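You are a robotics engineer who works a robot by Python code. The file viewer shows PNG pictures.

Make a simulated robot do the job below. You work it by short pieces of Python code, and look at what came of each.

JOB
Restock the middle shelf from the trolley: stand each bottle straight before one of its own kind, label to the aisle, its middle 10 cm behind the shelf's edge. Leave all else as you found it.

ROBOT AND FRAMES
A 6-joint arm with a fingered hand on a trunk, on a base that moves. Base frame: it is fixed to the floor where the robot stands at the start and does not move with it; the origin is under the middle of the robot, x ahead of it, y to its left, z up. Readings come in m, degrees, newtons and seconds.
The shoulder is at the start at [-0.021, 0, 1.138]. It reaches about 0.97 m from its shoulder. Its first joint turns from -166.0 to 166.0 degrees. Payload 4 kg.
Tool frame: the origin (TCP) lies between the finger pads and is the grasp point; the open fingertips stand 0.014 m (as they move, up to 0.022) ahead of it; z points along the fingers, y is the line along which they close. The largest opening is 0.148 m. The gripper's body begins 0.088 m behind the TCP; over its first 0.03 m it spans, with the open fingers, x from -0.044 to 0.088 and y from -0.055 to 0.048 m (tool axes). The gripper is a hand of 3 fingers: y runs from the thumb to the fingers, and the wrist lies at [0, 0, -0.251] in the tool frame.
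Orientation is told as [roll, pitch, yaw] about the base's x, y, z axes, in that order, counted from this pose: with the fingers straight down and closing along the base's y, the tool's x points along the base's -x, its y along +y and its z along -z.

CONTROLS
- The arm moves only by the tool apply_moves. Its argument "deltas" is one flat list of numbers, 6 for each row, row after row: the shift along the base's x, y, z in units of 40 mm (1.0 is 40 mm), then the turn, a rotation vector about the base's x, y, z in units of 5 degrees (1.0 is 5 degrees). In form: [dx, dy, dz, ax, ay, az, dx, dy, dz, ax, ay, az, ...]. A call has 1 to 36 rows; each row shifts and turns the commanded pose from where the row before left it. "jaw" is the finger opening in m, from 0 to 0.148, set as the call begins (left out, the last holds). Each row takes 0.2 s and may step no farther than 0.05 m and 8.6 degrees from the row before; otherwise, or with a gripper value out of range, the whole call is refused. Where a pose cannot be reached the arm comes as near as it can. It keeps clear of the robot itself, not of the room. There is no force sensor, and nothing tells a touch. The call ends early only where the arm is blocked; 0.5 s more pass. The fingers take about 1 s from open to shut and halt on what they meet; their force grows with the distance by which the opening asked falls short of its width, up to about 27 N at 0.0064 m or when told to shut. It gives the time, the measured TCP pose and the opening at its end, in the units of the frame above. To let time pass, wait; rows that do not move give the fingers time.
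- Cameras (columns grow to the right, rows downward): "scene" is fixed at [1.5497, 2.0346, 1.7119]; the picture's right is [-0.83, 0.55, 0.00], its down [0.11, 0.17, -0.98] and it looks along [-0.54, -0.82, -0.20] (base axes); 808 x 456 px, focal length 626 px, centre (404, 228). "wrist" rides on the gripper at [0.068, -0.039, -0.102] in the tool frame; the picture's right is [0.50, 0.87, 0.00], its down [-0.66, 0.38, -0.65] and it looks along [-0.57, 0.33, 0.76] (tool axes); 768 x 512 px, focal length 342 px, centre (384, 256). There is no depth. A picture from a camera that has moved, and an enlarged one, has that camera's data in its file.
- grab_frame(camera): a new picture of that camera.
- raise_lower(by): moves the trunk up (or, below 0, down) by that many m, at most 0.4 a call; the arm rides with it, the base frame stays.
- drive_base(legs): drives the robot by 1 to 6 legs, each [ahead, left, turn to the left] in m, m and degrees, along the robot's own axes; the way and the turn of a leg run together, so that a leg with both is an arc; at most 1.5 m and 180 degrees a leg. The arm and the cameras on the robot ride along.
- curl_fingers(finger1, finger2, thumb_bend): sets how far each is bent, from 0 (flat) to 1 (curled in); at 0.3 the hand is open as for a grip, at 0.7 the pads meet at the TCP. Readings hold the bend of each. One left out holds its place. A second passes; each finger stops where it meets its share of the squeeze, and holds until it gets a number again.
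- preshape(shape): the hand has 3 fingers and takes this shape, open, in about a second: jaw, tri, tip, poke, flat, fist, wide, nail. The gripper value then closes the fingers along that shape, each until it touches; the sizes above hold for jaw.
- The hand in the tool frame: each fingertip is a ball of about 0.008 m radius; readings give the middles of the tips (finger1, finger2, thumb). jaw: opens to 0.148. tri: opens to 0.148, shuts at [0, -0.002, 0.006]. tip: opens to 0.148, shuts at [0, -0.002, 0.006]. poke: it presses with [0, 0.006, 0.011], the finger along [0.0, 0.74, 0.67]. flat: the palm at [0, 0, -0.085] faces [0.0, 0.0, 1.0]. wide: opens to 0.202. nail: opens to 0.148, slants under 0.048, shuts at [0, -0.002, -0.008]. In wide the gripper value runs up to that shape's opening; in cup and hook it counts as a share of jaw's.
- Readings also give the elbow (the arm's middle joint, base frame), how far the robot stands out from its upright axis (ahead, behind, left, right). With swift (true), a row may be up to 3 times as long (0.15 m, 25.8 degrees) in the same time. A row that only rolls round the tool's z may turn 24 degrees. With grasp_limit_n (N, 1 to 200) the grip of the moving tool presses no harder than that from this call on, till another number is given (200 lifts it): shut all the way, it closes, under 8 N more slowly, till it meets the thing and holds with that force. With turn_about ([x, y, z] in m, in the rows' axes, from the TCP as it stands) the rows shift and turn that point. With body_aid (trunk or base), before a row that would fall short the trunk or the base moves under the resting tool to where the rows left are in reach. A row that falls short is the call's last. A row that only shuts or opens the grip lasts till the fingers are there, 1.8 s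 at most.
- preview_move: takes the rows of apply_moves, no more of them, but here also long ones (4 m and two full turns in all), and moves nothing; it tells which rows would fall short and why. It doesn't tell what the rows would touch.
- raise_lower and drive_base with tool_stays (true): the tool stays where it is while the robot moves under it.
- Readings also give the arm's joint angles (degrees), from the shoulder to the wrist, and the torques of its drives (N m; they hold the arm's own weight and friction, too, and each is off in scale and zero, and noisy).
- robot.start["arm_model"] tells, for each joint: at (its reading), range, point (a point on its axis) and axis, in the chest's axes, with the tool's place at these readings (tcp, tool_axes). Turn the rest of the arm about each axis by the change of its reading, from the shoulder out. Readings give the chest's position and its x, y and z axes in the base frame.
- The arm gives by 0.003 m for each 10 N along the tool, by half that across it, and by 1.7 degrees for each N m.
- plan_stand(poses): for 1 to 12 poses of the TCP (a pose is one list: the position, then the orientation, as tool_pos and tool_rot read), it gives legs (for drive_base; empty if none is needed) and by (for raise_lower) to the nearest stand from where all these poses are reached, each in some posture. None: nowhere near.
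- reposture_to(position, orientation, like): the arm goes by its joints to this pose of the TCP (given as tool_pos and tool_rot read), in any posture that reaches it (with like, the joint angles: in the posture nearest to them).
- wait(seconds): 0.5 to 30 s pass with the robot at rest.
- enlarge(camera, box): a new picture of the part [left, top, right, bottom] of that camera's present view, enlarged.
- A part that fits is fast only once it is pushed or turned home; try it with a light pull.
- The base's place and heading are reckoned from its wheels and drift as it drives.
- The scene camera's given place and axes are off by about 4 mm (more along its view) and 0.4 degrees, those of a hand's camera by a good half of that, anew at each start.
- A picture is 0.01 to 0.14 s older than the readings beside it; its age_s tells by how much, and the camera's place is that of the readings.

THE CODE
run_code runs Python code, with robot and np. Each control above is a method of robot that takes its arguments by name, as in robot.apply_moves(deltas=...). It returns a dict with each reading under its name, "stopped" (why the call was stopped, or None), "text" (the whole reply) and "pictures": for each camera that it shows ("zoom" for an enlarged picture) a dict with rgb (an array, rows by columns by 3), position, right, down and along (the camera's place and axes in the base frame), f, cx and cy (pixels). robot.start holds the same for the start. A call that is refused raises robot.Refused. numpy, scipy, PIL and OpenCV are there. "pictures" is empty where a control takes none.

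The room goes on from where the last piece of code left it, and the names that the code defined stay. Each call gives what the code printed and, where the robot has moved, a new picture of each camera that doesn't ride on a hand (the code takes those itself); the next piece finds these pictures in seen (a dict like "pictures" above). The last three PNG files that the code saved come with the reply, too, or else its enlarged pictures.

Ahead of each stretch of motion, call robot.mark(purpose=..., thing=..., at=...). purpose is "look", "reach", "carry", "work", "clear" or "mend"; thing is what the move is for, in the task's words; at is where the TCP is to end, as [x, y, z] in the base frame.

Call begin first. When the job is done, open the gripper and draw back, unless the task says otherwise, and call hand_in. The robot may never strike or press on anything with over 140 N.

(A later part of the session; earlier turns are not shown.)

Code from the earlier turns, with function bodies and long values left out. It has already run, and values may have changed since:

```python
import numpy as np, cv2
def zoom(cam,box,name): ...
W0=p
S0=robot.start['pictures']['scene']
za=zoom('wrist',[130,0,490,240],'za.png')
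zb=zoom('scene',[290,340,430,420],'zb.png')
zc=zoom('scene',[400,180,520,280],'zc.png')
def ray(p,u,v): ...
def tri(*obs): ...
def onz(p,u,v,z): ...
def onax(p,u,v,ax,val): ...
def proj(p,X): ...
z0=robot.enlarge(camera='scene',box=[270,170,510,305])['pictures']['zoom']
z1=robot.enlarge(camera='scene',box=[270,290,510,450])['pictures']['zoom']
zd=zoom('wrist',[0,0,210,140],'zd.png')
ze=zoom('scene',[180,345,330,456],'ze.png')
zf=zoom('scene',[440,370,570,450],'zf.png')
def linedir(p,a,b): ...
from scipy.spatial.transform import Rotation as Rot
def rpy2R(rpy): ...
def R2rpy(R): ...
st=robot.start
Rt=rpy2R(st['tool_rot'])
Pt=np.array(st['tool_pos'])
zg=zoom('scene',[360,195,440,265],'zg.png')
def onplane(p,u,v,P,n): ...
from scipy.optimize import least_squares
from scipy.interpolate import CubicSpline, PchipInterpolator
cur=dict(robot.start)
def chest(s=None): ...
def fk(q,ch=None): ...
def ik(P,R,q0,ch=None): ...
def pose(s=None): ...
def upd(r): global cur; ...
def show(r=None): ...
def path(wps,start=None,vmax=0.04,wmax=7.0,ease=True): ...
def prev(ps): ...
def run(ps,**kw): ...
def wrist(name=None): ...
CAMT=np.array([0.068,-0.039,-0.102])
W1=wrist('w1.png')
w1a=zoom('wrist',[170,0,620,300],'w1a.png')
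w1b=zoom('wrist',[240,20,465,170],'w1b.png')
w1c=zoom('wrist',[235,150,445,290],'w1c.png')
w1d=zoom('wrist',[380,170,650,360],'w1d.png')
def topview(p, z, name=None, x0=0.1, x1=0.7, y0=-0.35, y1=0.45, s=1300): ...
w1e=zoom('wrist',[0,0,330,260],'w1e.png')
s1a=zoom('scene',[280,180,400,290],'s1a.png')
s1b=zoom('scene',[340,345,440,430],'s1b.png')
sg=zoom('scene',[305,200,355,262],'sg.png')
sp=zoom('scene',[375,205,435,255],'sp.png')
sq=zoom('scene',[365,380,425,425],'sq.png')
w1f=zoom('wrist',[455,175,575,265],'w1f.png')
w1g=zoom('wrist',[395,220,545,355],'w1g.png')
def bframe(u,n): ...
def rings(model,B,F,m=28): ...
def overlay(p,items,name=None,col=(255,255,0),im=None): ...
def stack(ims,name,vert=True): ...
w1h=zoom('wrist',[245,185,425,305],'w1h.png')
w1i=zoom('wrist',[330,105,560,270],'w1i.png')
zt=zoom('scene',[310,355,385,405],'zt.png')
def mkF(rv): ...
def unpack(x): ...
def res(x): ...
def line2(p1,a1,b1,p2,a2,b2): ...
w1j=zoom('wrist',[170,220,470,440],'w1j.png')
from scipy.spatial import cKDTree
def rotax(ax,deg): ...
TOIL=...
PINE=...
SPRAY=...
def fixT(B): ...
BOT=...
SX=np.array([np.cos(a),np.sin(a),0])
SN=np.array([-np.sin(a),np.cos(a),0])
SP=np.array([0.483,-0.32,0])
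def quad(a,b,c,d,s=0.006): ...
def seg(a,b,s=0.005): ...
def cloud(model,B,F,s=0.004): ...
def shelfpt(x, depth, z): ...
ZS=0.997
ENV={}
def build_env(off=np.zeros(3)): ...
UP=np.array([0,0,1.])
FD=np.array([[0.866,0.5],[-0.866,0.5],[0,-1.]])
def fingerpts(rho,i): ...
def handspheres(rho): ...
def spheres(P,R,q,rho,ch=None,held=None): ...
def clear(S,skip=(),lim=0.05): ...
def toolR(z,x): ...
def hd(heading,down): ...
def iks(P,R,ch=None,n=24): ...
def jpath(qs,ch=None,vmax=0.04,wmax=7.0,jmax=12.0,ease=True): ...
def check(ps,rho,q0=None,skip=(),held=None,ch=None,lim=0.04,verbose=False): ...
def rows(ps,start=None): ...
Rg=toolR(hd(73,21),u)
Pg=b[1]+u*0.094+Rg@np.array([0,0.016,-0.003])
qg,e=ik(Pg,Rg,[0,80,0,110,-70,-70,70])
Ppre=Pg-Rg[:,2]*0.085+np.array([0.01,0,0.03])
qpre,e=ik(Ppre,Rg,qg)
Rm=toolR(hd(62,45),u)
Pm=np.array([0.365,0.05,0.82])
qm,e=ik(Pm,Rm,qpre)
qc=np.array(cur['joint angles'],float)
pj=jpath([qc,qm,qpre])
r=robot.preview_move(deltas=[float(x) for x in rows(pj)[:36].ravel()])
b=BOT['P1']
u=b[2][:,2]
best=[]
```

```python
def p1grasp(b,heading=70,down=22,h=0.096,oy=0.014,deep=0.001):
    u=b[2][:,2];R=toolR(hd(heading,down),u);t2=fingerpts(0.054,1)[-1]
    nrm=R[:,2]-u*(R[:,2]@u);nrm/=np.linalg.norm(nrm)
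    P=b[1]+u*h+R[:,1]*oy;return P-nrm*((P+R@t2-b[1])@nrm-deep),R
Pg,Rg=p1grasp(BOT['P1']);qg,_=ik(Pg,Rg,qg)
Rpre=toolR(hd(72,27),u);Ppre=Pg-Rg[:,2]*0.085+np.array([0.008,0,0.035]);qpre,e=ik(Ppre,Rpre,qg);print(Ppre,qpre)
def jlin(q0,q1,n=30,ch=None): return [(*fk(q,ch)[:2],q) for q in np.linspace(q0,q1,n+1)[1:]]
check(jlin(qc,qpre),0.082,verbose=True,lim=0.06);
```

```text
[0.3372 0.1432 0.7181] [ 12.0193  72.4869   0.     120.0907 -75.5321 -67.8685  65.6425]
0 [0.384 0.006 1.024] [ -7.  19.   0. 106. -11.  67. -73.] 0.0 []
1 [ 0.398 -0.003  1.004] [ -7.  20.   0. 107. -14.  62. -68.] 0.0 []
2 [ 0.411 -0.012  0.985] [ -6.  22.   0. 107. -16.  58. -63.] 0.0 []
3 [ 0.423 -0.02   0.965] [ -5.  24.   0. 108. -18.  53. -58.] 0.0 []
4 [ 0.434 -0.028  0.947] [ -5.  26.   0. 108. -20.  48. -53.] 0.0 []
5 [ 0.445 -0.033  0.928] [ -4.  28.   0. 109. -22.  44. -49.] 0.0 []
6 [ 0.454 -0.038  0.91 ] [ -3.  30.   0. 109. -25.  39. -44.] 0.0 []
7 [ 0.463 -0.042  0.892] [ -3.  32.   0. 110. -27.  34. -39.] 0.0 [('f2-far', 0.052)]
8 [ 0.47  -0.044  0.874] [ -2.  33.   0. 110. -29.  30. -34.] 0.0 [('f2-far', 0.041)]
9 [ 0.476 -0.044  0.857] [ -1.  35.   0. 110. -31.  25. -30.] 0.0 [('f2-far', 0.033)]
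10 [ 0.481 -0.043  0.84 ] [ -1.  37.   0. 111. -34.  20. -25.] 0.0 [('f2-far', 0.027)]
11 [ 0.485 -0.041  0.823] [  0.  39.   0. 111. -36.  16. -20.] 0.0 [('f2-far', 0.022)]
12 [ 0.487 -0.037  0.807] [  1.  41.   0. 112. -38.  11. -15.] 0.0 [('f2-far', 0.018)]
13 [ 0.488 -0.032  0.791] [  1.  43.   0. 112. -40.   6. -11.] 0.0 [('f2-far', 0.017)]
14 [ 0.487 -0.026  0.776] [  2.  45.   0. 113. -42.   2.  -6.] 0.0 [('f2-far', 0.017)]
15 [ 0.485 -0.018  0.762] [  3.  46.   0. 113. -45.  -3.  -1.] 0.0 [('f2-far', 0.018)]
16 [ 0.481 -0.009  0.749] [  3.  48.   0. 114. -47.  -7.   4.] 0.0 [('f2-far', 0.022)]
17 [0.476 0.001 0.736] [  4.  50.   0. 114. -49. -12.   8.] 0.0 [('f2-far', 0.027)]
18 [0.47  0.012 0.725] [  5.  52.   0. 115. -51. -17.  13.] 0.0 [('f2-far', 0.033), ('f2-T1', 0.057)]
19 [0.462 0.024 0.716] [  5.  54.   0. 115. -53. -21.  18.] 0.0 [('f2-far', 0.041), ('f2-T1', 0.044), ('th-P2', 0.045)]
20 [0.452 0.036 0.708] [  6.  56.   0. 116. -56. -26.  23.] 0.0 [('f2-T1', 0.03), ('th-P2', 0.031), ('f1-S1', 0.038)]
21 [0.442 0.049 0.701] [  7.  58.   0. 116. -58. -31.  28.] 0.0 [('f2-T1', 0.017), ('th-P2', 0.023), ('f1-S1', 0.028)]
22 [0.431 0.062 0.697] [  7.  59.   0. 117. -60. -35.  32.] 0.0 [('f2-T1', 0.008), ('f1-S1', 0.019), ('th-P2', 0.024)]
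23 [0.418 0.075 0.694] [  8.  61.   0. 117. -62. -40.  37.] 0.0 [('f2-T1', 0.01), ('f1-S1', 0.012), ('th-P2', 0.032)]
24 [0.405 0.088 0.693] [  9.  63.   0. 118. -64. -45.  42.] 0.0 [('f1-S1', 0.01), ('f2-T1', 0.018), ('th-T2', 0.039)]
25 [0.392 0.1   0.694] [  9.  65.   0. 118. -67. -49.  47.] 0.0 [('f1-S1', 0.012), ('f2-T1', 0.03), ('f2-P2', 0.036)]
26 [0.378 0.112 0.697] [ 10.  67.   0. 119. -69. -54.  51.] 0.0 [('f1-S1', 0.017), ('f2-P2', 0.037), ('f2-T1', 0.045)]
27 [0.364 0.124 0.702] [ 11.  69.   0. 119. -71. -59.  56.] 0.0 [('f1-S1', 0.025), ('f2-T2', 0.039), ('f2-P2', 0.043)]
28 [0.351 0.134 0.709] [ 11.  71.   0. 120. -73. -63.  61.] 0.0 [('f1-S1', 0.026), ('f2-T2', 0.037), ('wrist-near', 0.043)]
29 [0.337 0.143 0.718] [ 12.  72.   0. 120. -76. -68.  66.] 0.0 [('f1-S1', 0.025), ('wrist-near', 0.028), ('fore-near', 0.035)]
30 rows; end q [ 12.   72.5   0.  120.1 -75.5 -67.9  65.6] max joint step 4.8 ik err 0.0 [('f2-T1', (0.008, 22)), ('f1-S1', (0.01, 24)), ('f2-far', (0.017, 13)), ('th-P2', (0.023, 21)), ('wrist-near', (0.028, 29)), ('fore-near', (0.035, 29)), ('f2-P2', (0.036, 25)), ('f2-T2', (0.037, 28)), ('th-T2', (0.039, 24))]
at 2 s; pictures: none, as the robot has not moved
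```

```python
Rm=toolR(hd(66,42),u);Pm=np.array([0.36,0.075,0.85]);qm,e=ik(Pm,Rm,qpre);print(qm,e)
check(jlin(qc,qm),0.082,lim=0.07)
ps=path([(Ppre,Rpre)],start=(Pm,Rm));check(ps,0.069,q0=qm,lim=0.05)
```

```text
[ 16.651   40.5226   0.     136.0476 -80.1766 -50.398   80.7171] 6.530530476415826e-08
30 rows; end q [ 16.7  40.5   0.  136.  -80.2 -50.4  80.7] max joint step 5.3 ik err 0.0 [('f2-far', (0.059, 16))]
5 rows; end q [ 12.   72.5   0.  120.1 -75.5 -67.9  65.6] max joint step 8.2 ik err 0.0 [('f1-S1', (0.023, 2)), ('wrist-near', (0.028, 4)), ('fore-near', (0.035, 4)), ('f2-T2', (0.048, 4))]
at 2 s; pictures: none, as the robot has not moved
```

```python
def L(v): return [float(x) for x in v]
def repost(P,R,q):
    r=upd(robot.reposture_to(position=L(P),orientation=L(R2rpy(R)),like=L(q)));show(r);return r
robot.mark(purpose='reach',thing='standing pine floor cleaner bottle',at=L(Pg))
r=repost(Pm,Rm,qm)
W2=wrist('w2.png')
print(fk(cur['joint angles'])[0],cur['chest position'],cur['stands out'])
it=sum([rings(*BOT[k]) for k in ('P1','S1','T1','T2','P2','S2')],[])
overlay(W2,it,'o1.png');
```

```text
stopped None | pos [0.3601, 0.0737, 0.8496] rot [6.2, 47.7, -105.6] gap 0.1479 bend [0.3, 0.3, 0.3] q [16.7, 40.5, 0.0, 136.0, -80.4, -50.3, 80.8] base [0.0008, -0.0048, -0.1] t 5.1
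[0.3598 0.0746 0.8498] [-0.0504, -0.0005, 1.1412] [0.426, 0.269, 0.313, 0.26]
at 5 s; pictures: scene, w2.png, o1.png
```

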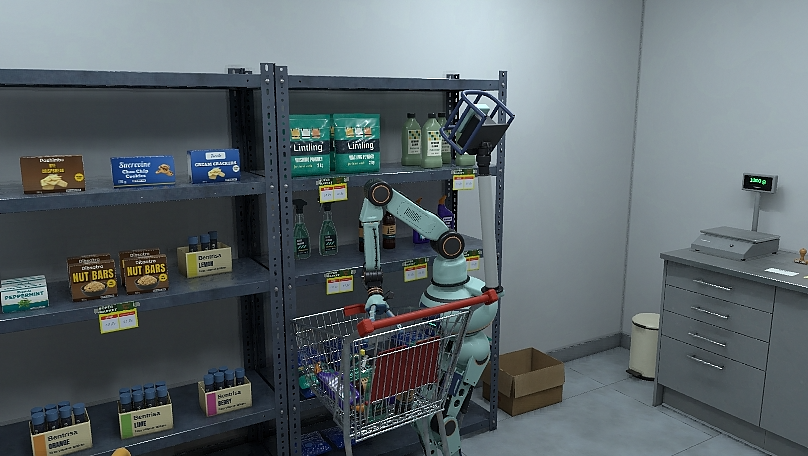

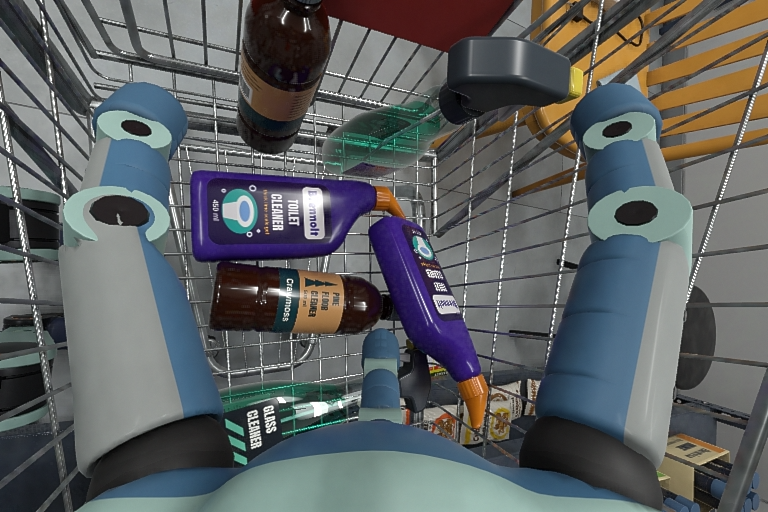

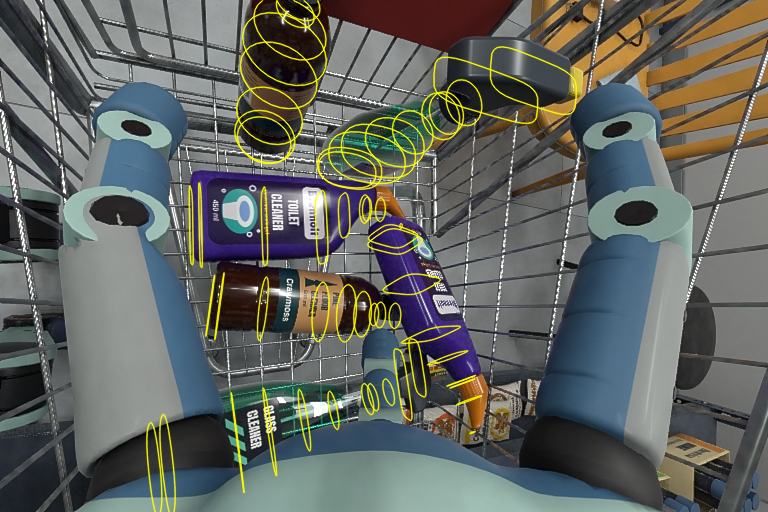

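```python
print({k:v for k,v in W2.items() if k!='rgb'})
r=robot.grab_frame(camera='wrist');W2=r['pictures']['wrist'];upd(r);print(r['text'])
print({k:v for k,v in W2.items() if k!='rgb'})
w2a=zoom('wrist',[180,0,600,280],'w2a.png')
w2b=zoom('wrist',[170,160,560,440],'w2b.png')
overlay(w2a,it,'o1.png');
```

```text
{'position': array([0.3039, 0.0648, 0.9651]), 'right': array([0.9013, 0.0289, 0.4322]), 'down': array([ 0.0406, -0.999 , -0.018 ]), 'along': array([ 0.4312,  0.0338, -0.9016]), 'f': 341.7, 'cx': 384.0, 'cy': 256.0, 'age_s': 0.103}
taken
{'position': array([0.3039, 0.0648, 0.9651]), 'right': array([0.9013, 0.0289, 0.4322]), 'down': array([ 0.0406, -0.999 , -0.018 ]), 'along': array([ 0.4312,  0.0338, -0.9016]), 'f': 341.7, 'cx': 384.0, 'cy': 256.0, 'age_s': 0.103}
at 5 s; pictures: w2a.png, w2b.png, o1.png
```

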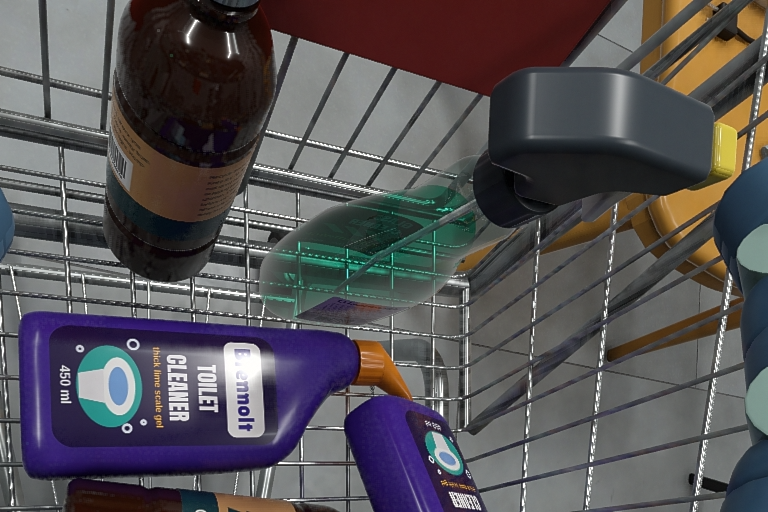

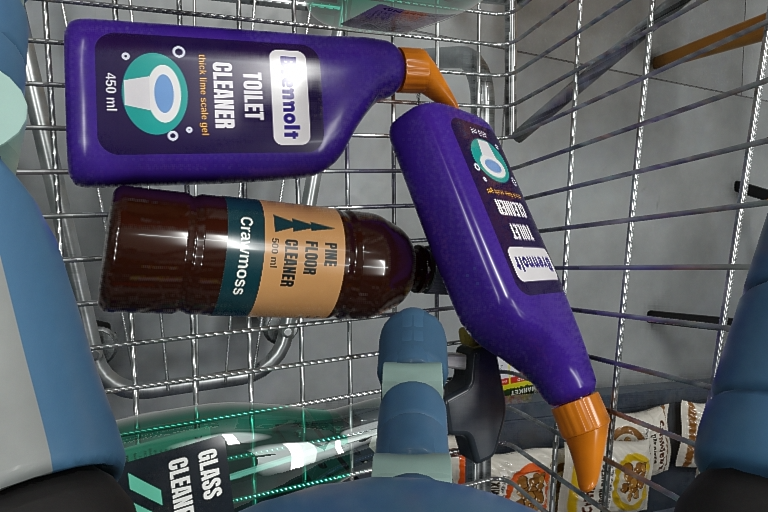

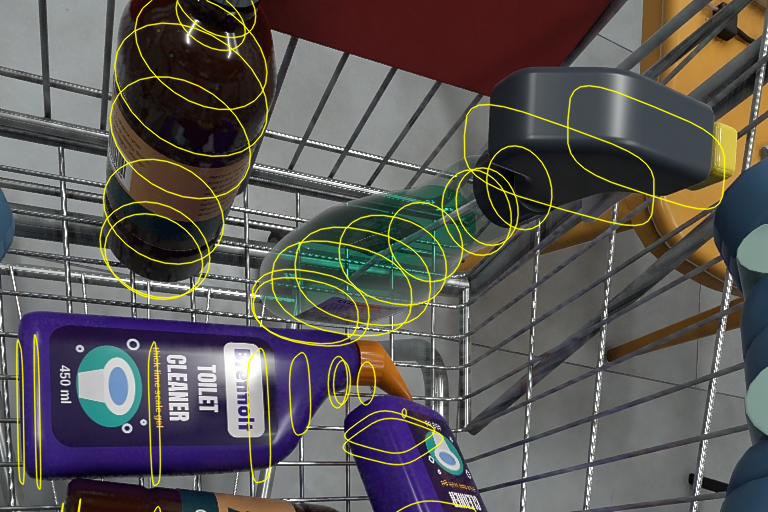

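```python
sift=cv2.SIFT_create(contrastThreshold=0.02)
def feats(p):
    if '_kp' not in p:
        g=cv2.cvtColor(p['rgb'],cv2.COLOR_RGB2GRAY);k,d=sift.detectAndCompute(g,None)
        p['_kp']=(np.array([x.pt for x in k])+0.5,d)
    return p['_kp']
def matches(p1,p2,tol=0.012,ratio=0.75):
    k1,d1=feats(p1);k2,d2=feats(p2);m=cv2.BFMatcher().knnMatch(d1,d2,k=2);out=[];seen_=set()
    for a_,b_ in m:
        if a_.distance<ratio*b_.distance:
            o=[(p1,*k1[a_.queryIdx]),(p2,*k2[a_.trainIdx])];X,e=tri(*o)
            key=tuple(np.round(k1[a_.queryIdx]))
            if max(e)<tol and key not in seen_ and (X-p1['position'])@p1['along']>0.14 and (X-p2['position'])@p2['along']>0.14 and X[2]>-0.1: out.append((o,X));seen_.add(key)
    return out
V0=[za,zd];V1=[w1a,w1b,w1c,w1d,w1h,w1i,w1e];V2=[w2a,w2b];VS=[zb,zt,s1b,ze]
OBS=[]
for A_,B_ in ((V0,V1),(V0,V2),(V1,V2),(V0,VS),(V1,VS),(V2,VS)):
    n=0
    for p1 in A_:
        for p2 in B_:
            mm=matches(p1,p2);mm=[m for m in mm if 0.55<m[1][2]<0.85 or 0.4<m[1][2]<0.56];OBS+=[m[0] for m in mm];n+=len(mm)
    print(n)
MAN=[[(za,436,292),(zb,418,68),(w1d,202,459),(w2a,726,152)],
 [(za,70,77),(zb,171,128),(w1h,35,186),(zt,146,65),(w2b,590,487)],
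 [(za,397,168),(zb,355,385),(w1i,222,481)],
 [(za,650,103),(w1d,481,203)],[(za,541,328),(zb,440,361),(w1d,262,458)],
 [(w1i,419,219),(w2a,133,344),(w2b,179,51)],[(w1i,347,172),(w2a,127,428),(w2b,173,136)],
 [(w1h,486,346),(za,311,181),(w2b,516,180)],[(w1h,350,328),(za,254,165),(zt,248,278)],
 [(W0,450,372),(z1,333,105)],[(w1e,426,241),(ze,632,243)],[(zd,392,107),(ze,441,293)],[(zd,218,383),(ze,209,295)],[(zd,228,98),(ze,392,254)],[(zd,80,119),(ze,386,157)]]
for m in MAN: print(tri(*m))
```

```text
201
45
966
19
115
30
(array([0.4968, 0.1776, 0.8238]), [0.0023, 0.0027, 0.0034, 0.0063])
(array([ 0.5403, -0.0983,  0.6916]), [0.0026, 0.0013, 0.0053, 0.0009, 0.0073])
(array([0.5126, 0.1165, 0.5812]), [0.0009, 0.0012, 0.0017])
(array([0.3442, 0.2474, 0.7543]), [0.0002, 0.0002])
(array([0.5419, 0.2802, 0.6764]), [0.0013, 0.0012, 0.0007])
(array([0.3303, 0.1397, 0.589 ]), [0.0068, 0.0033, 0.0035])
(array([0.3302, 0.0952, 0.5604]), [0.0055, 0.0028, 0.0027])
(array([0.5369, 0.0669, 0.6313]), [0.0037, 0.0093, 0.011])
(array([0.5504, 0.0153, 0.6401]), [0.0016, 0.0011, 0.0014])
(array([0.6403, 0.4482, 1.0303]), [0.0002, 0.0002])
(array([ 0.4833, -0.3198,  0.4   ]), [0.001, 0.001])
(array([ 0.6986, -0.3207,  0.4064]), [0.0025, 0.0025])
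(array([ 0.9128, -0.3961,  0.4355]), [0.0039, 0.0039])
(array([ 0.7273, -0.3869,  0.4315]), [0.0053, 0.0053])
(array([ 0.7252, -0.3895,  0.5367]), [0.0026, 0.0026])
at 5 s; pictures: none, as the robot has not moved
```

```python
def is_scene(p): return np.linalg.norm(np.array(p['position'])-S0['position'])<0.01
def camR(p):
    M=np.stack([p['right'],p['down'],p['along']],1);U,_,Vt=np.linalg.svd(M);return U@Vt
def vkey(p): return tuple(np.round(p['position'],4))
def bundle(OBS,sig_pose=(0.0005,0.08),sig_w=(0.003,0.3),sig_s=(0.004,0.4),extra=None):
    views=sorted({vkey(p) for o in OBS for p,_,_ in o if not is_scene(p)});vi={k:i for i,k in enumerate(views)}
    rows_=[(j,-1 if is_scene(p) else vi[vkey(p)],p,u,v) for j,o in enumerate(OBS) for p,u,v in o]
    J=np.array([r[0] for r in rows_]);V=np.array([r[1] for r in rows_])
    C=np.array([r[2]['position'] for r in rows_]);RR=np.array([camR(r[2]) for r in rows_])
    D=np.array([[(r[3]-r[2]['cx'])/r[2]['f'],(r[4]-r[2]['cy'])/r[2]['f'],1] for r in rows_]);D/=np.linalg.norm(D,axis=1)[:,None]
    sg=np.where(V<0,0.0004,0.0012)
    def geo(x):
        T=np.zeros((len(V),6));T[V<0]=x[6:12];T[V>=0]=x[:6]+x[12:].reshape(-1,6)[V[V>=0]]
        o=C+np.einsum('nij,nj->ni',RR,T[:,:3]);d=np.einsum('nij,nj->ni',RR,Rot.from_rotvec(T[:,3:]).apply(D))
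        M=np.eye(3)-d[:,:,None]*d[:,None,:];w=np.where(V<0,0.5,1.0)[:,None,None]
        A=np.zeros((len(OBS),3,3));b=np.zeros((len(OBS),3));np.add.at(A,J,M*w);np.add.at(b,J,np.einsum('nij,nj->ni',M*w,o))
        X=np.linalg.solve(A+1e-12*np.eye(3),b[...,None])[...,0];e=X[J]-o
        return X,np.cross(e/np.linalg.norm(e,axis=1)[:,None],d)/sg[:,None]
    pri=np.r_[[sig_w[0]]*3,[np.radians(sig_w[1])]*3,[sig_s[0]]*3,[np.radians(sig_s[1])]*3,np.tile([sig_pose[0]]*3+[np.radians(sig_pose[1])]*3,len(views))]
    def f(z):
        X,r=geo(z*pri);n=np.linalg.norm(r,axis=1,keepdims=True)+1e-9
        return np.r_[(r/n*np.sqrt(np.log1p(n**2))).ravel()*0.6,z]
    s=least_squares(f,np.zeros(len(pri)));x=s.x*pri;X,r=geo(x)
    cov=np.linalg.inv(s.jac.T@s.jac);sd=np.sqrt(np.diag(cov))*pri
    n=np.linalg.norm(r,axis=1);print('median res',np.median(n).round(2),'inliers',(n<2).mean().round(2))
    f6=lambda v:np.r_[v[:3]*1000,np.degrees(v[3:])].round(2)
    print('wrist',f6(x[:6]),'+-',f6(sd[:6]));print('scene',f6(x[6:12]),'+-',f6(sd[6:12]))
    for k in views: print(k,f6(x[12+6*vi[k]:18+6*vi[k]]))
    return x,views,X,n,J
ALL=OBS+MAN*2
x,views,X,n_,J_=bundle(ALL)
for j in range(len(OBS),len(OBS)+len(MAN)): print(X[j],n_[J_==j].round(1))
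```

```text
median res 0.19 inliers 0.78
wrist [-0.2   2.6  -1.57 -0.24  0.29  0.1 ] +- [0.84 0.74 2.33 0.09 0.09 0.14]
scene [ 2.02 -0.12 -1.22  0.28  0.33  0.49] +- [3.65 3.83 3.87 0.11 0.1  0.18]
(np.float64(0.3006), np.float64(0.142), np.float64(1.2926)) [-0.19 -0.13 -0.05  0.04 -0.05  0.02]
(np.float64(0.3039), np.float64(0.0648), np.float64(0.9651)) [ 0.    0.04 -0.05 -0.02  0.    0.04]
(np.float64(0.3385), np.float64(-0.0011), np.float64(1.1686)) [ 0.18  0.16  0.06 -0.04  0.07 -0.04]
[0.4928 0.1768 0.8337] [3.2 8.5 4.  5.5]
[ 0.5325 -0.0906  0.7095] [3.2 3.1 5.8 3.2 4. ]
[0.509  0.1212 0.5983] [1.  3.9 1.5]
[0.3457 0.25   0.7612] [0.6 0.7]
[0.5383 0.2819 0.6901] [0.4 5.1 3.6]
[0.3314 0.1357 0.6061] [0.7 0.3 0.8]
[0.33   0.0899 0.6062] [0.2 0.5 0.4]
[0.5401 0.0686 0.6306] [ 3.   8.7 11. ]
[0.5455 0.0216 0.6583] [5.1 2.3 5.8]
[0.6312 0.4446 1.0403] [3.9 6.2]
[ 0.4804 -0.3007  0.4282] [1.7 2.8]
[ 0.6907 -0.3033  0.4327] [0.6 1.2]
[ 0.9012 -0.3785  0.4605] [0. 0.]
[ 0.719  -0.3679  0.4585] [1.5 3.5]
[ 0.7157 -0.3698  0.5617] [0.1 0.1]
at 5 s; pictures: none, as the robot has not moved
```

```python
z1n=robot.enlarge(camera='scene',box=[270,290,510,450])['pictures']['zoom']
s1bn=robot.enlarge(camera='scene',box=[340,345,440,430])['pictures']['zoom']
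def shift(a,b,box):
    l,t,r,bt=box;g=lambda p:cv2.cvtColor(p['rgb'],cv2.COLOR_RGB2GRAY).astype(np.float32)[t:bt,l:r]
    return np.round(cv2.phaseCorrelate(g(a),g(b),cv2.createHanningWindow((r-l,bt-t),cv2.CV_32F))[0],2)
for nm,bx in dict(post=(60,100,130,400),trolley=(400,250,560,400),handle=(600,0,730,60),robot=(600,80,720,250),knee=(550,340,620,440),box=(700,200,800,350)).items(): print(nm,shift(z1,z1n,bx))
print(shift(s1b,s1bn,(250,250,560,430)),shift(s1b,s1bn,(0,80,250,350)),shift(s1b,s1bn,(690,120,808,450)))
stack([z1['rgb'],z1n['rgb']],'o1.png');stack([s1b['rgb'],s1bn['rgb']],'o2.png')
```

```text
post [ 0.03 -0.03]
trolley [-0.   -0.02]
handle [ 0.45 -0.01]
robot [-0.03 -0.04]
knee [-0.03 -0.04]
box [ 0.07 -0.  ]
[0.01 0.02] [0.01 0.01] [ 0.04 -0.08]
at 5 s; pictures: o1.png, o2.png
```

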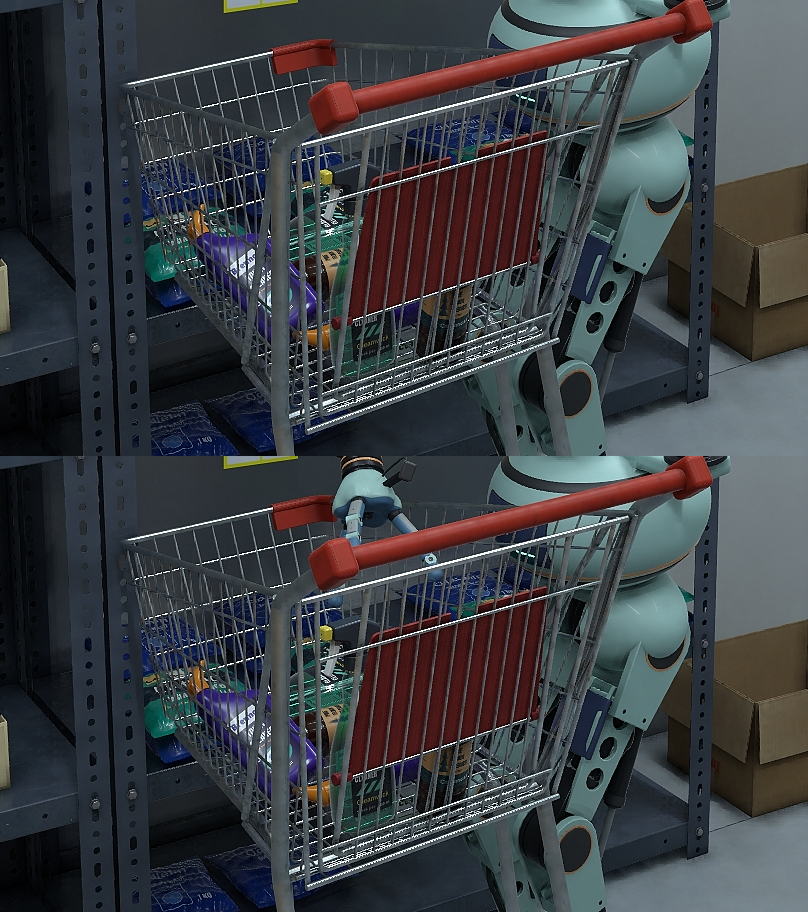

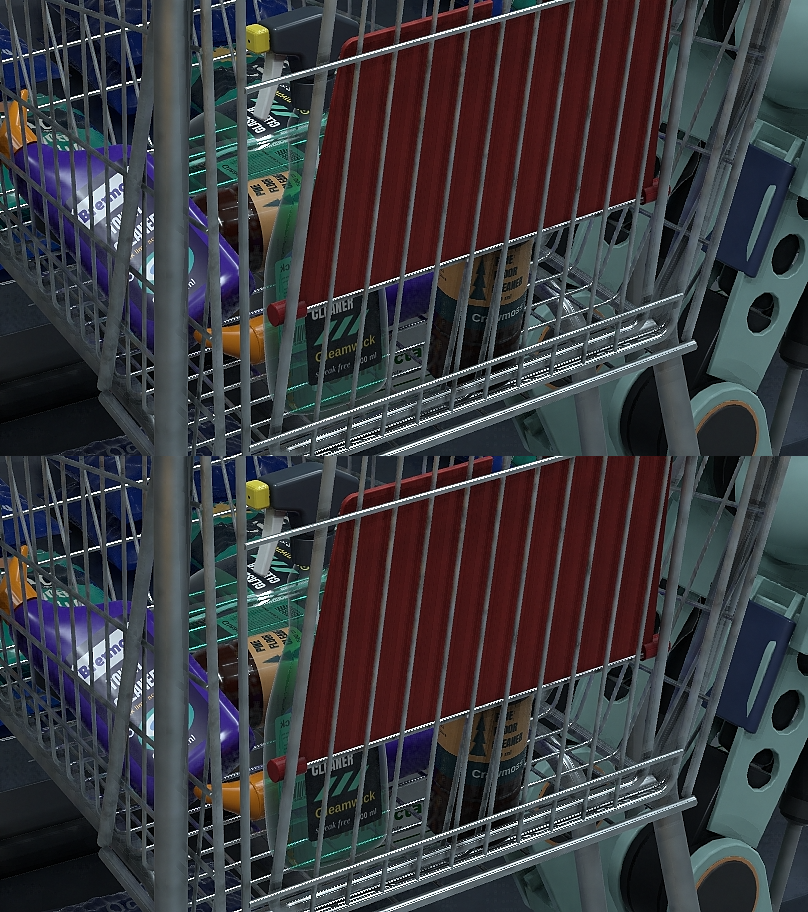

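```python
Pc,Rc=pose();tips=Pc+np.array(cur['fingertips'])@Rc.T
print(cur['fingertips'],proj(W2,tips))
def ball(p,c,r):
    d=c-p['position'];Ld=np.linalg.norm(d);d/=Ld;a=np.cross(d,[0.3,0.5,0.8]);a/=np.linalg.norm(a);b_=np.cross(d,a);t=np.linspace(0,2*np.pi,40)[:,None]
    return c-d*r*r/Ld+r*np.sqrt(1-(r/Ld)**2)*(a*np.cos(t)+b_*np.sin(t))
ims=[]
for bx in ([50,60,260,240],[520,60,730,240],[330,315,435,385]):
    p=robot.enlarge(camera='wrist',box=bx)['pictures']['zoom'];ims.append(overlay(p,[ball(p,t,0.008) for t in tips]+[t for t in tips]))
stack(ims[:2],'o1.png',False);stack([ims[2]],'o2.png')
zh=robot.enlarge(camera='scene',box=[350,285,420,345])['pictures']['zoom']
t0=Pt+np.array(st['fingertips'])@Rt.T
stack([overlay(zh,[ball(zh,t,0.008) for t in tips]),overlay(zg,[ball(zg,t,0.008) for t in t0])],'o3.png')
```

```text
[[0.0714, 0.0412, 0.006], [-0.071, 0.0415, 0.0062], [0.0, -0.0819, 0.0065]] [[617.1774 129.0904]
 [386.3746 353.8804]
 [160.6311 128.2191]]
at 5 s; pictures: o1.png, o2.png, o3.png
```

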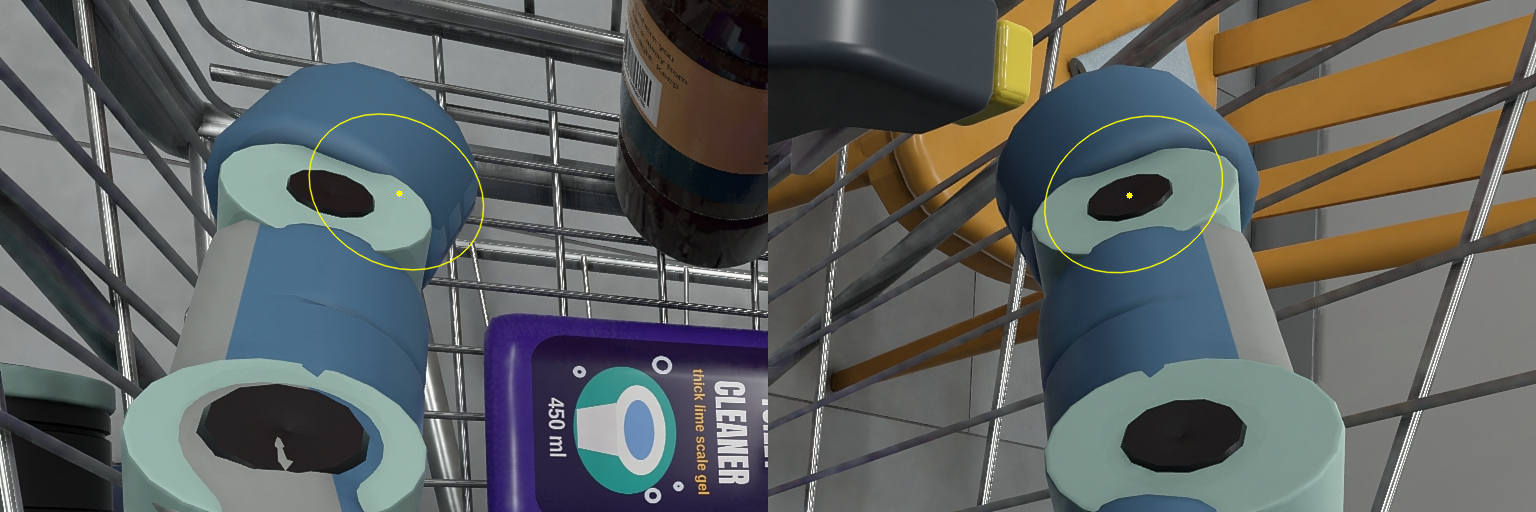

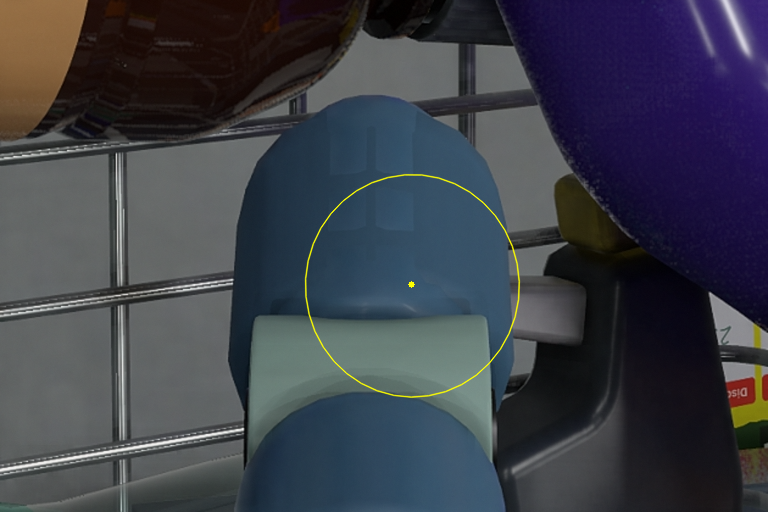

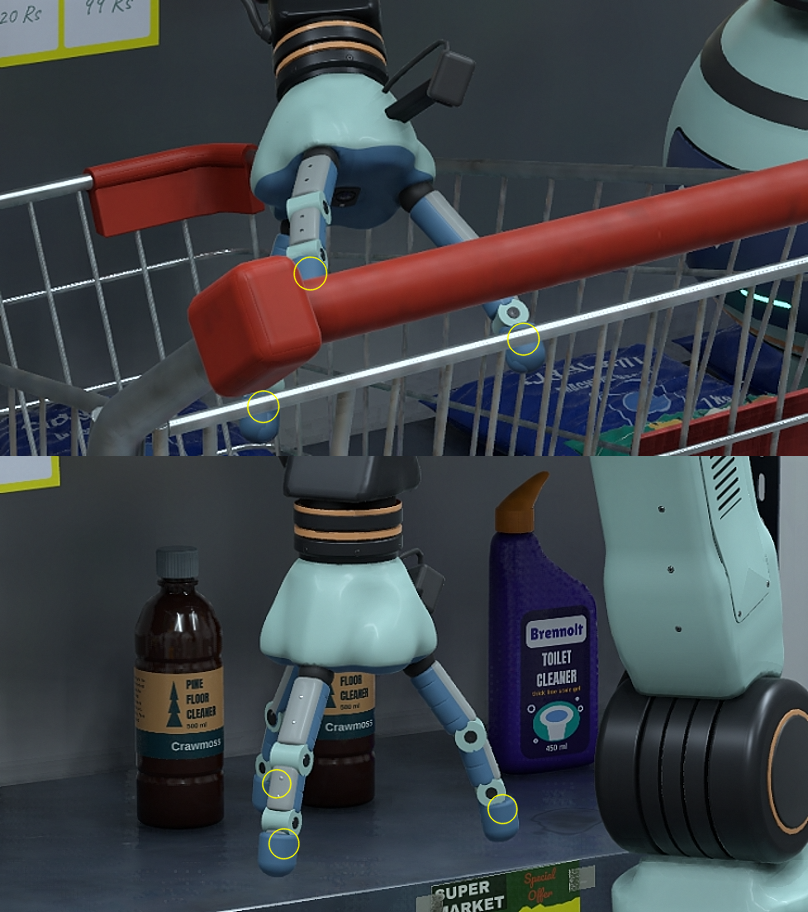

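```python
fz=[robot.enlarge(camera='wrist',box=bx)['pictures']['zoom'] for bx in ([50,60,260,240],[520,60,730,240],[330,315,435,385])]
def nd(p,u,v): d=np.array([(u-p['cx'])/p['f'],(v-p['cy'])/p['f'],1]);return d/np.linalg.norm(d)
RCT=Rc.T@camR(W2);CT=Rc.T@(W2['position']-Pc);print(CT,RCT)
SYMN=np.array([0.5,0.866,0])
def symres(w):
    o=CT+RCT@w[:3];Rr=RCT@Rot.from_rotvec(w[3:]).as_matrix();M=np.eye(3)-2*np.outer(SYMN,SYMN);r=[]
    for a_,b_ in (((330,193),(362,197)),((283,428),(415,435))):
        d1=Rr@nd(fz[0],*a_);d2=M@Rr@nd(fz[1],*b_);o2=M@o
        # depth known roughly: disc lies about 0.0115 from the finger's plane
        n1=np.array([1.,0,0]);X1=o+d1*((0.0115-o@n1)/(d1@n1));X2=o2+d2*((0.0115-o2@n1)/(d2@n1))
        r+=list((X1-X2)[1:]/0.0006)
    for uv,dist in (((371,150),0.19),((369,400),0.175)):
        r.append((o+Rr@nd(fz[2],*uv)*dist)@SYMN/0.0003)
    return np.array(r)
print(symres(np.zeros(6)),symres(x[:6]))
s=least_squares(lambda z:np.r_[symres(z*np.r_[[.003]*3,[.005]*3]),z],np.zeros(6));print(s.x*np.r_[[3]*3,[.29]*3],s.fun)
# residuals by pair for the previous solution
names={id(p):n for n,p in dict(za=za,zd=zd,w1a=w1a,w1b=w1b,w1c=w1c,w1d=w1d,w1h=w1h,w1i=w1i,w1e=w1e,w2a=w2a,w2b=w2b,zb=zb,zt=zt,s1b=s1b,ze=ze).items()}
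from collections import defaultdict
D=defaultdict(list)
for j,o in enumerate(OBS): D[(names[id(o[0][0])],names[id(o[1][0])])].append(n_[J_==j].max())
for k,v in D.items(): print(k,len(v),(np.array(v)<1).sum(),end='; ')
```

```text
[ 0.0695 -0.0411 -0.1003] [[ 0.5015 -0.6535 -0.5669]
 [ 0.8652  0.3807  0.3265]
 [ 0.0024 -0.6542  0.7563]]
[-5.4681 -7.1845 -5.0759 -3.232  -8.9132 -8.5852] [-4.453  -5.8236 -4.3793 -2.3568 -6.6534 -6.7223]
[ 2.3653  0.2861  0.2399 -0.0086  0.0983  0.0382] [-0.6562 -0.7047  0.3972  1.0369 -0.0761  0.1178  0.7884  0.0954  0.08   -0.0298  0.3389  0.1318]
('za', 'w1a') 26 18; ('za', 'w1c') 42 34; ('za', 'w1d') 29 23; ('za', 'w1h') 42 35; ('za', 'w1i') 35 29; ('za', 'w1e') 11 7; ('zd', 'w1a') 3 2; ('zd', 'w1c') 3 2; ('zd', 'w1h') 8 7; ('zd', 'w1e') 2 1; ('za', 'w2a') 21 12; ('za', 'w2b') 23 16; ('zd', 'w2b') 1 0; ('w1a', 'w2a') 60 47; ('w1a', 'w2b') 72 56; ('w1b', 'w2a') 17 15; ('w1b', 'w2b') 81 56; ('w1c', 'w2a') 71 61; ('w1c', 'w2b') 117 102; ('w1d', 'w2a') 102 73; ('w1d', 'w2b') 68 58; ('w1h', 'w2a') 15 12; ('w1h', 'w2b') 28 18; ('w1i', 'w2a') 144 105; ('w1i', 'w2b') 159 132; ('w1e', 'w2a') 3 3; ('w1e', 'w2b') 29 23; ('za', 'zb') 5 1; ('za', 'zt') 3 0; ('za', 's1b') 1 0; ('za', 'ze') 2 0; ('zd', 'zb') 1 0; ('zd', 'zt') 2 0; ('zd', 'ze') 5 3; ('w1a', 'zb') 4 1; ('w1a', 'zt') 4 2; ('w1a', 's1b') 2 1; ('w1a', 'ze') 4 0; ('w1b', 'zb') 6 2; ('w1b', 'zt') 6 1; ('w1b', 'ze') 2 0; ('w1c', 'zb') 4 0; ('w1c', 'zt') 6 3; ('w1c', 's1b') 3 1; ('w1c', 'ze') 6 1; ('w1d', 'zb') 2 0; ('w1d', 'zt') 3 0; ('w1d', 's1b') 7 1; ('w1d', 'ze') 1 0; ('w1h', 'zb') 6 0; ('w1h', 'zt') 18 4; ('w1h', 's1b') 3 1; ('w1h', 'ze') 3 0; ('w1i', 'zb') 2 0; ('w1i', 'zt') 3 0; ('w1i', 's1b') 4 0; ('w1e', 'zb') 5 0; ('w1e', 'zt') 5 1; ('w1e', 's1b') 2 0; ('w1e', 'ze') 4 1; ('w2a', 'zb')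 4 0; ('w2a', 'zt') 4 0; ('w2a', 'ze') 4 0; ('w2b', 'zb') 5 1; ('w2b', 'zt') 10 3; ('w2b', 's1b') 1 1; ('w2b', 'ze') 2 0;
at 5 s; pictures: 050_zoom.png, 051_zoom.png, 052_zoom.png
```

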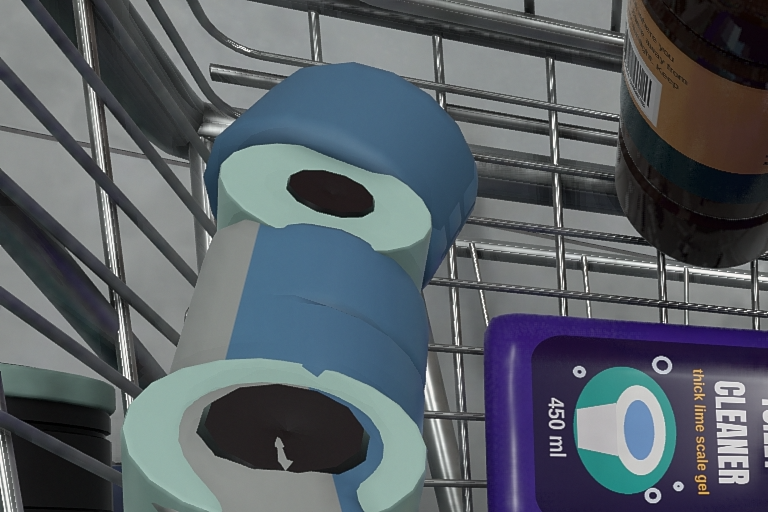

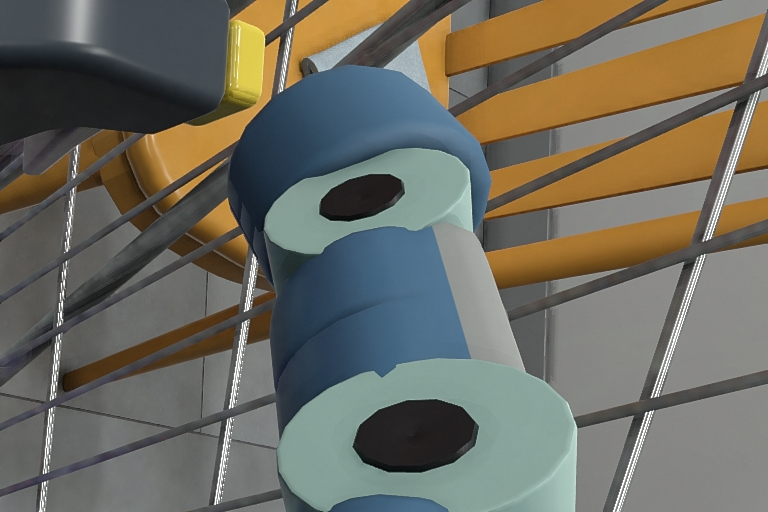

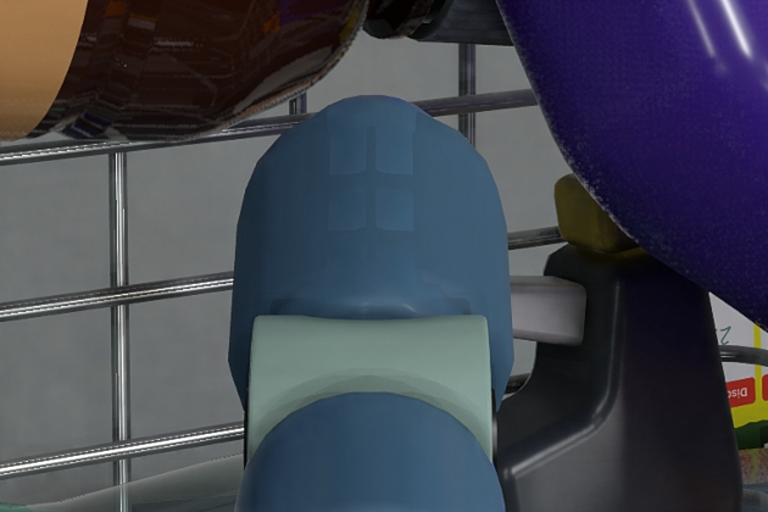

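```python
RCN=np.stack([[0.5,0.866,0],[-0.6545,0.378,-0.6547],[-0.567,0.3273,0.756]],1);U,_,Vt=np.linalg.svd(RCN);RCN=U@Vt
views_=[(W0,[-27.17,1.64,0,98.9,-3.27,73.37,-62.06],[0.3697,0.1803,1.1911],[-0.1,0,0]),(W1,[-7.9,16.7,0,105.7,-9.2,71.5,-77.3],[0.3704,0.0173,1.0449],[-11.2,18.8,-2.0]),(W2,[16.7,40.5,0,136.0,-80.4,-50.3,80.8],[0.3601,0.0737,0.8496],[6.2,47.7,-105.6])]
for p,q,tp,tr in views_:
    Pf,Rf,_=fk(q);Rr=rpy2R(tr)
    print('cam in fk tool',Rf.T@(p['position']-Pf),'in read tool',Rr.T@(p['position']-tp),'read-fk',Rf.T@(tp-Pf))
    print('   rot cam vs fk',np.degrees(Rot.from_matrix(RCN.T@Rf.T@camR(p)).as_rotvec()).round(2),'vs read',np.degrees(Rot.from_matrix(RCN.T@Rr.T@camR(p)).as_rotvec()).round(2))
print(cur['tool_pos'],cur['tool_rot'])
```

```text
cam in fk tool [ 0.0696 -0.038  -0.1028] in read tool [ 0.0691 -0.0385 -0.1014] read-fk [ 0.0005  0.0003 -0.0012]
   rot cam vs fk [ 0.06  0.08 -0.04] vs read [-0.01  0.13  0.01]
cam in fk tool [ 0.0695 -0.0391 -0.102 ] in read tool [ 0.0694 -0.0399 -0.1012] read-fk [-0.      0.0007 -0.0008]
   rot cam vs fk [ 0.14 -0.04  0.03] vs read [ 0.16 -0.01  0.08]
cam in fk tool [ 0.0687 -0.0407 -0.1007] in read tool [ 0.0695 -0.0411 -0.1003] read-fk [-0.0007  0.0006 -0.0004]
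   rot cam vs fk [ 0.07  0.02 -0.07] vs read [ 0.04 -0.04 -0.16]
[0.3601, 0.0737, 0.8496] [6.2, 47.7, -105.6]
at 5 s; pictures: none, as the robot has not moved
```

```python
def avgpose(q,tp,tr,camp=None,ch=None):
    Pf,Rf,_=fk(q,ch);Rs=[Rf,rpy2R(tr)];Ps=[Pf,np.array(tp)]
    if camp is not None: Rs.append(camR(camp)@RCN.T)
    R=Rot.from_matrix(np.array(Rs)).mean().as_matrix()
    if camp is not None: Ps.append(camp['position']-R@CAMT)
    return np.mean(Ps,0),R
def setcam(p,o,Rm_):
    p['position']=o;p['right'],p['down'],p['along']=Rm_.T
groups=[(views_[0],[W0,za,zd]),(views_[1],[W1,w1a,w1b,w1c,w1d,w1e,w1f,w1g,w1h,w1i,w1j]),(views_[2],[W2,w2a,w2b]+fz)]
for (p,q,tp,tr),ps_ in groups:
    P,R=avgpose(q,tp,tr,dict(p))
    for p_ in ps_: p_['TP'],p_['TR']=P,R;setcam(p_,P+R@CAMT,R@RCN)
CT,RCT=CAMT,RCN
SCN=[S0,z0,z1,zb,zc,ze,zf,zg,s1a,s1b,sg,sp,sq,zt,zh]
KNOWN=[(zg,t0[0],(501,367)),(zg,t0[1],(278,402)),(zh,tips[2],(524,354)),(zh,tips[1],(258,424))]
def bundle(OBS,known,sig_pose=(0.0006,0.06),sig_w=(0.002,0.25),sig_s=(0.004,0.4)):
    views=sorted({vkey(p) for o in OBS for p,_,_ in o if not is_scene(p)});vi={k:i for i,k in enumerate(views)}
    rows_=[(j,-1 if is_scene(p) else vi[vkey(p)],p,u,v) for j,o in enumerate(OBS) for p,u,v in o]
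    J=np.array([r[0] for r in rows_]);V=np.array([r[1] for r in rows_])
    C=np.array([r[2]['position'] for r in rows_]);RR=np.array([camR(r[2]) for r in rows_])
    D=np.array([nd(*r[2:]) for r in rows_]);sg_=np.where(V<0,0.0006,0.0015)
    def geo(x):
        T=np.zeros((len(V),6));T[V<0]=x[6:12];T[V>=0]=x[:6]+x[12:].reshape(-1,6)[V[V>=0]]
        o=C+np.einsum('nij,nj->ni',RR,T[:,:3]);d=np.einsum('nij,nj->ni',RR,Rot.from_rotvec(T[:,3:]).apply(D))
        M=np.eye(3)-d[:,:,None]*d[:,None,:];w=np.where(V<0,0.4,1.0)[:,None,None]
        A=np.zeros((len(OBS),3,3));b=np.zeros((len(OBS),3));np.add.at(A,J,M*w);np.add.at(b,J,np.einsum('nij,nj->ni',M*w,o))
        X=np.linalg.solve(A+1e-12*np.eye(3),b[...,None])[...,0];e=X[J]-o
        return X,np.cross(e/np.linalg.norm(e,axis=1)[:,None],d)/sg_[:,None]
    pri=np.r_[[sig_w[0]]*3,[np.radians(sig_w[1])]*3,[sig_s[0]]*3,[np.radians(sig_s[1])]*3,np.tile([sig_pose[0]]*3+[np.radians(sig_pose[1])]*3,len(views))]
    def kn(x):
        r=[]
        for p,X,uv in known:
            Rr=camR(p);o=p['position']+Rr@x[6:9];d=Rr@Rot.from_rotvec(x[9:12]).apply(nd(p,*uv));r+=list(np.cross(X-o,d)/0.003)
        return np.array(r)
    def f(z):
        x=z*pri;X,r=geo(x);n=np.linalg.norm(r,axis=1,keepdims=True)+1e-9
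        return np.r_[(r/n*np.sqrt(4*np.log1p(n**2/4))).ravel(),z,symres(x[:6]),kn(x)]
    s=least_squares(f,np.zeros(len(pri)));x=s.x*pri;X,r=geo(x)
    sd=np.sqrt(np.diag(np.linalg.inv(s.jac.T@s.jac)))*pri
    n=np.linalg.norm(r,axis=1);print('median res',np.median(n).round(2),'inliers',(n<2).mean().round(2),'sym',symres(x[:6]).round(1),'known',kn(x).round(1))
    f6=lambda v:np.r_[v[:3]*1000,np.degrees(v[3:])].round(2)
    print('wrist',f6(x[:6]),'+-',f6(sd[:6]));print('scene',f6(x[6:12]),'+-',f6(sd[6:12]))
    for k in views: print(np.array(k),f6(x[12+6*vi[k]:18+6*vi[k]]))
    return x,views,X,n,J
good=[o for j,o in enumerate(OBS) if not is_scene(o[1][0]) and n_[J_==j].max()<1.5]
# thin out duplicates
sel={};
for o in good:
    key=(vkey(o[0][0]),vkey(o[1][0]),tuple(np.round(tri(*o)[0][:2]/0.006)));sel.setdefault(key,o)
good=list(sel.values());print(len(good))
MAN2=[m for i,m in enumerate(MAN) if i not in (7,)]
x,views,X,n2,J2=bundle(good+MAN2,KNOWN)
for j in range(len(good),len(good)+len(MAN2)): print(X[j],n2[J2==j].round(1))
```

```text
307
median res 0.14 inliers 1.0 sym [-0.7 -0.5 -0.   1.1 -0.1 -0.2] known [-0.   0.1 -0.5 -0.1 -0.   0.3 -0.2  0.4 -0.6 -0.2 -0.   0.3]
wrist [ 0.7   1.27 -0.07 -0.24  0.25 -0.02] +- [0.24 0.7  1.34 0.07 0.07 0.08]
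scene [ 1.01 -0.43  0.27  0.19  0.04  0.11] +- [3.48 3.77 3.85 0.1  0.1  0.15]
[0.3015 0.1415 1.2925] [-0.16 -0.16 -0.08  0.01 -0.    0.02]
[0.3047 0.0632 0.9653] [-0.29 -0.15  0.05 -0.01  0.   -0.01]
[ 0.3395 -0.0007  1.1685] [-0.15  0.41  0.02 -0.02 -0.01 -0.01]
[0.4962 0.1769 0.8305] [1.1 0.9 1.5 3.3]
[ 0.5387 -0.0938  0.7022] [0.6 0.4 2.8 0.8 2.9]
[0.5126 0.1206 0.5934] [0.8 1.  1.2]
[0.3467 0.2492 0.7605] [0.3 0.4]
[0.5414 0.2819 0.6864] [1.3 0.7 1.2]
[0.3329 0.1349 0.6069] [0.6 0.2 0.7]
[0.3316 0.0893 0.607 ] [0.1 0.4 0.3]
[0.5502 0.0204 0.6517] [1.7 1.3 0.7]
[0.637  0.4462 1.0368] [0.1 0.1]
[ 0.486  -0.3055  0.4186] [0.1 0.2]
[ 0.698  -0.3096  0.4219] [0. 0.]
[ 0.9106 -0.3853  0.4497] [0.1 0.4]
[ 0.7269 -0.3755  0.4473] [0.8 1.9]
[ 0.7239 -0.3779  0.5506] [0.2 0.4]
at 5 s; pictures: none, as the robot has not moved
```

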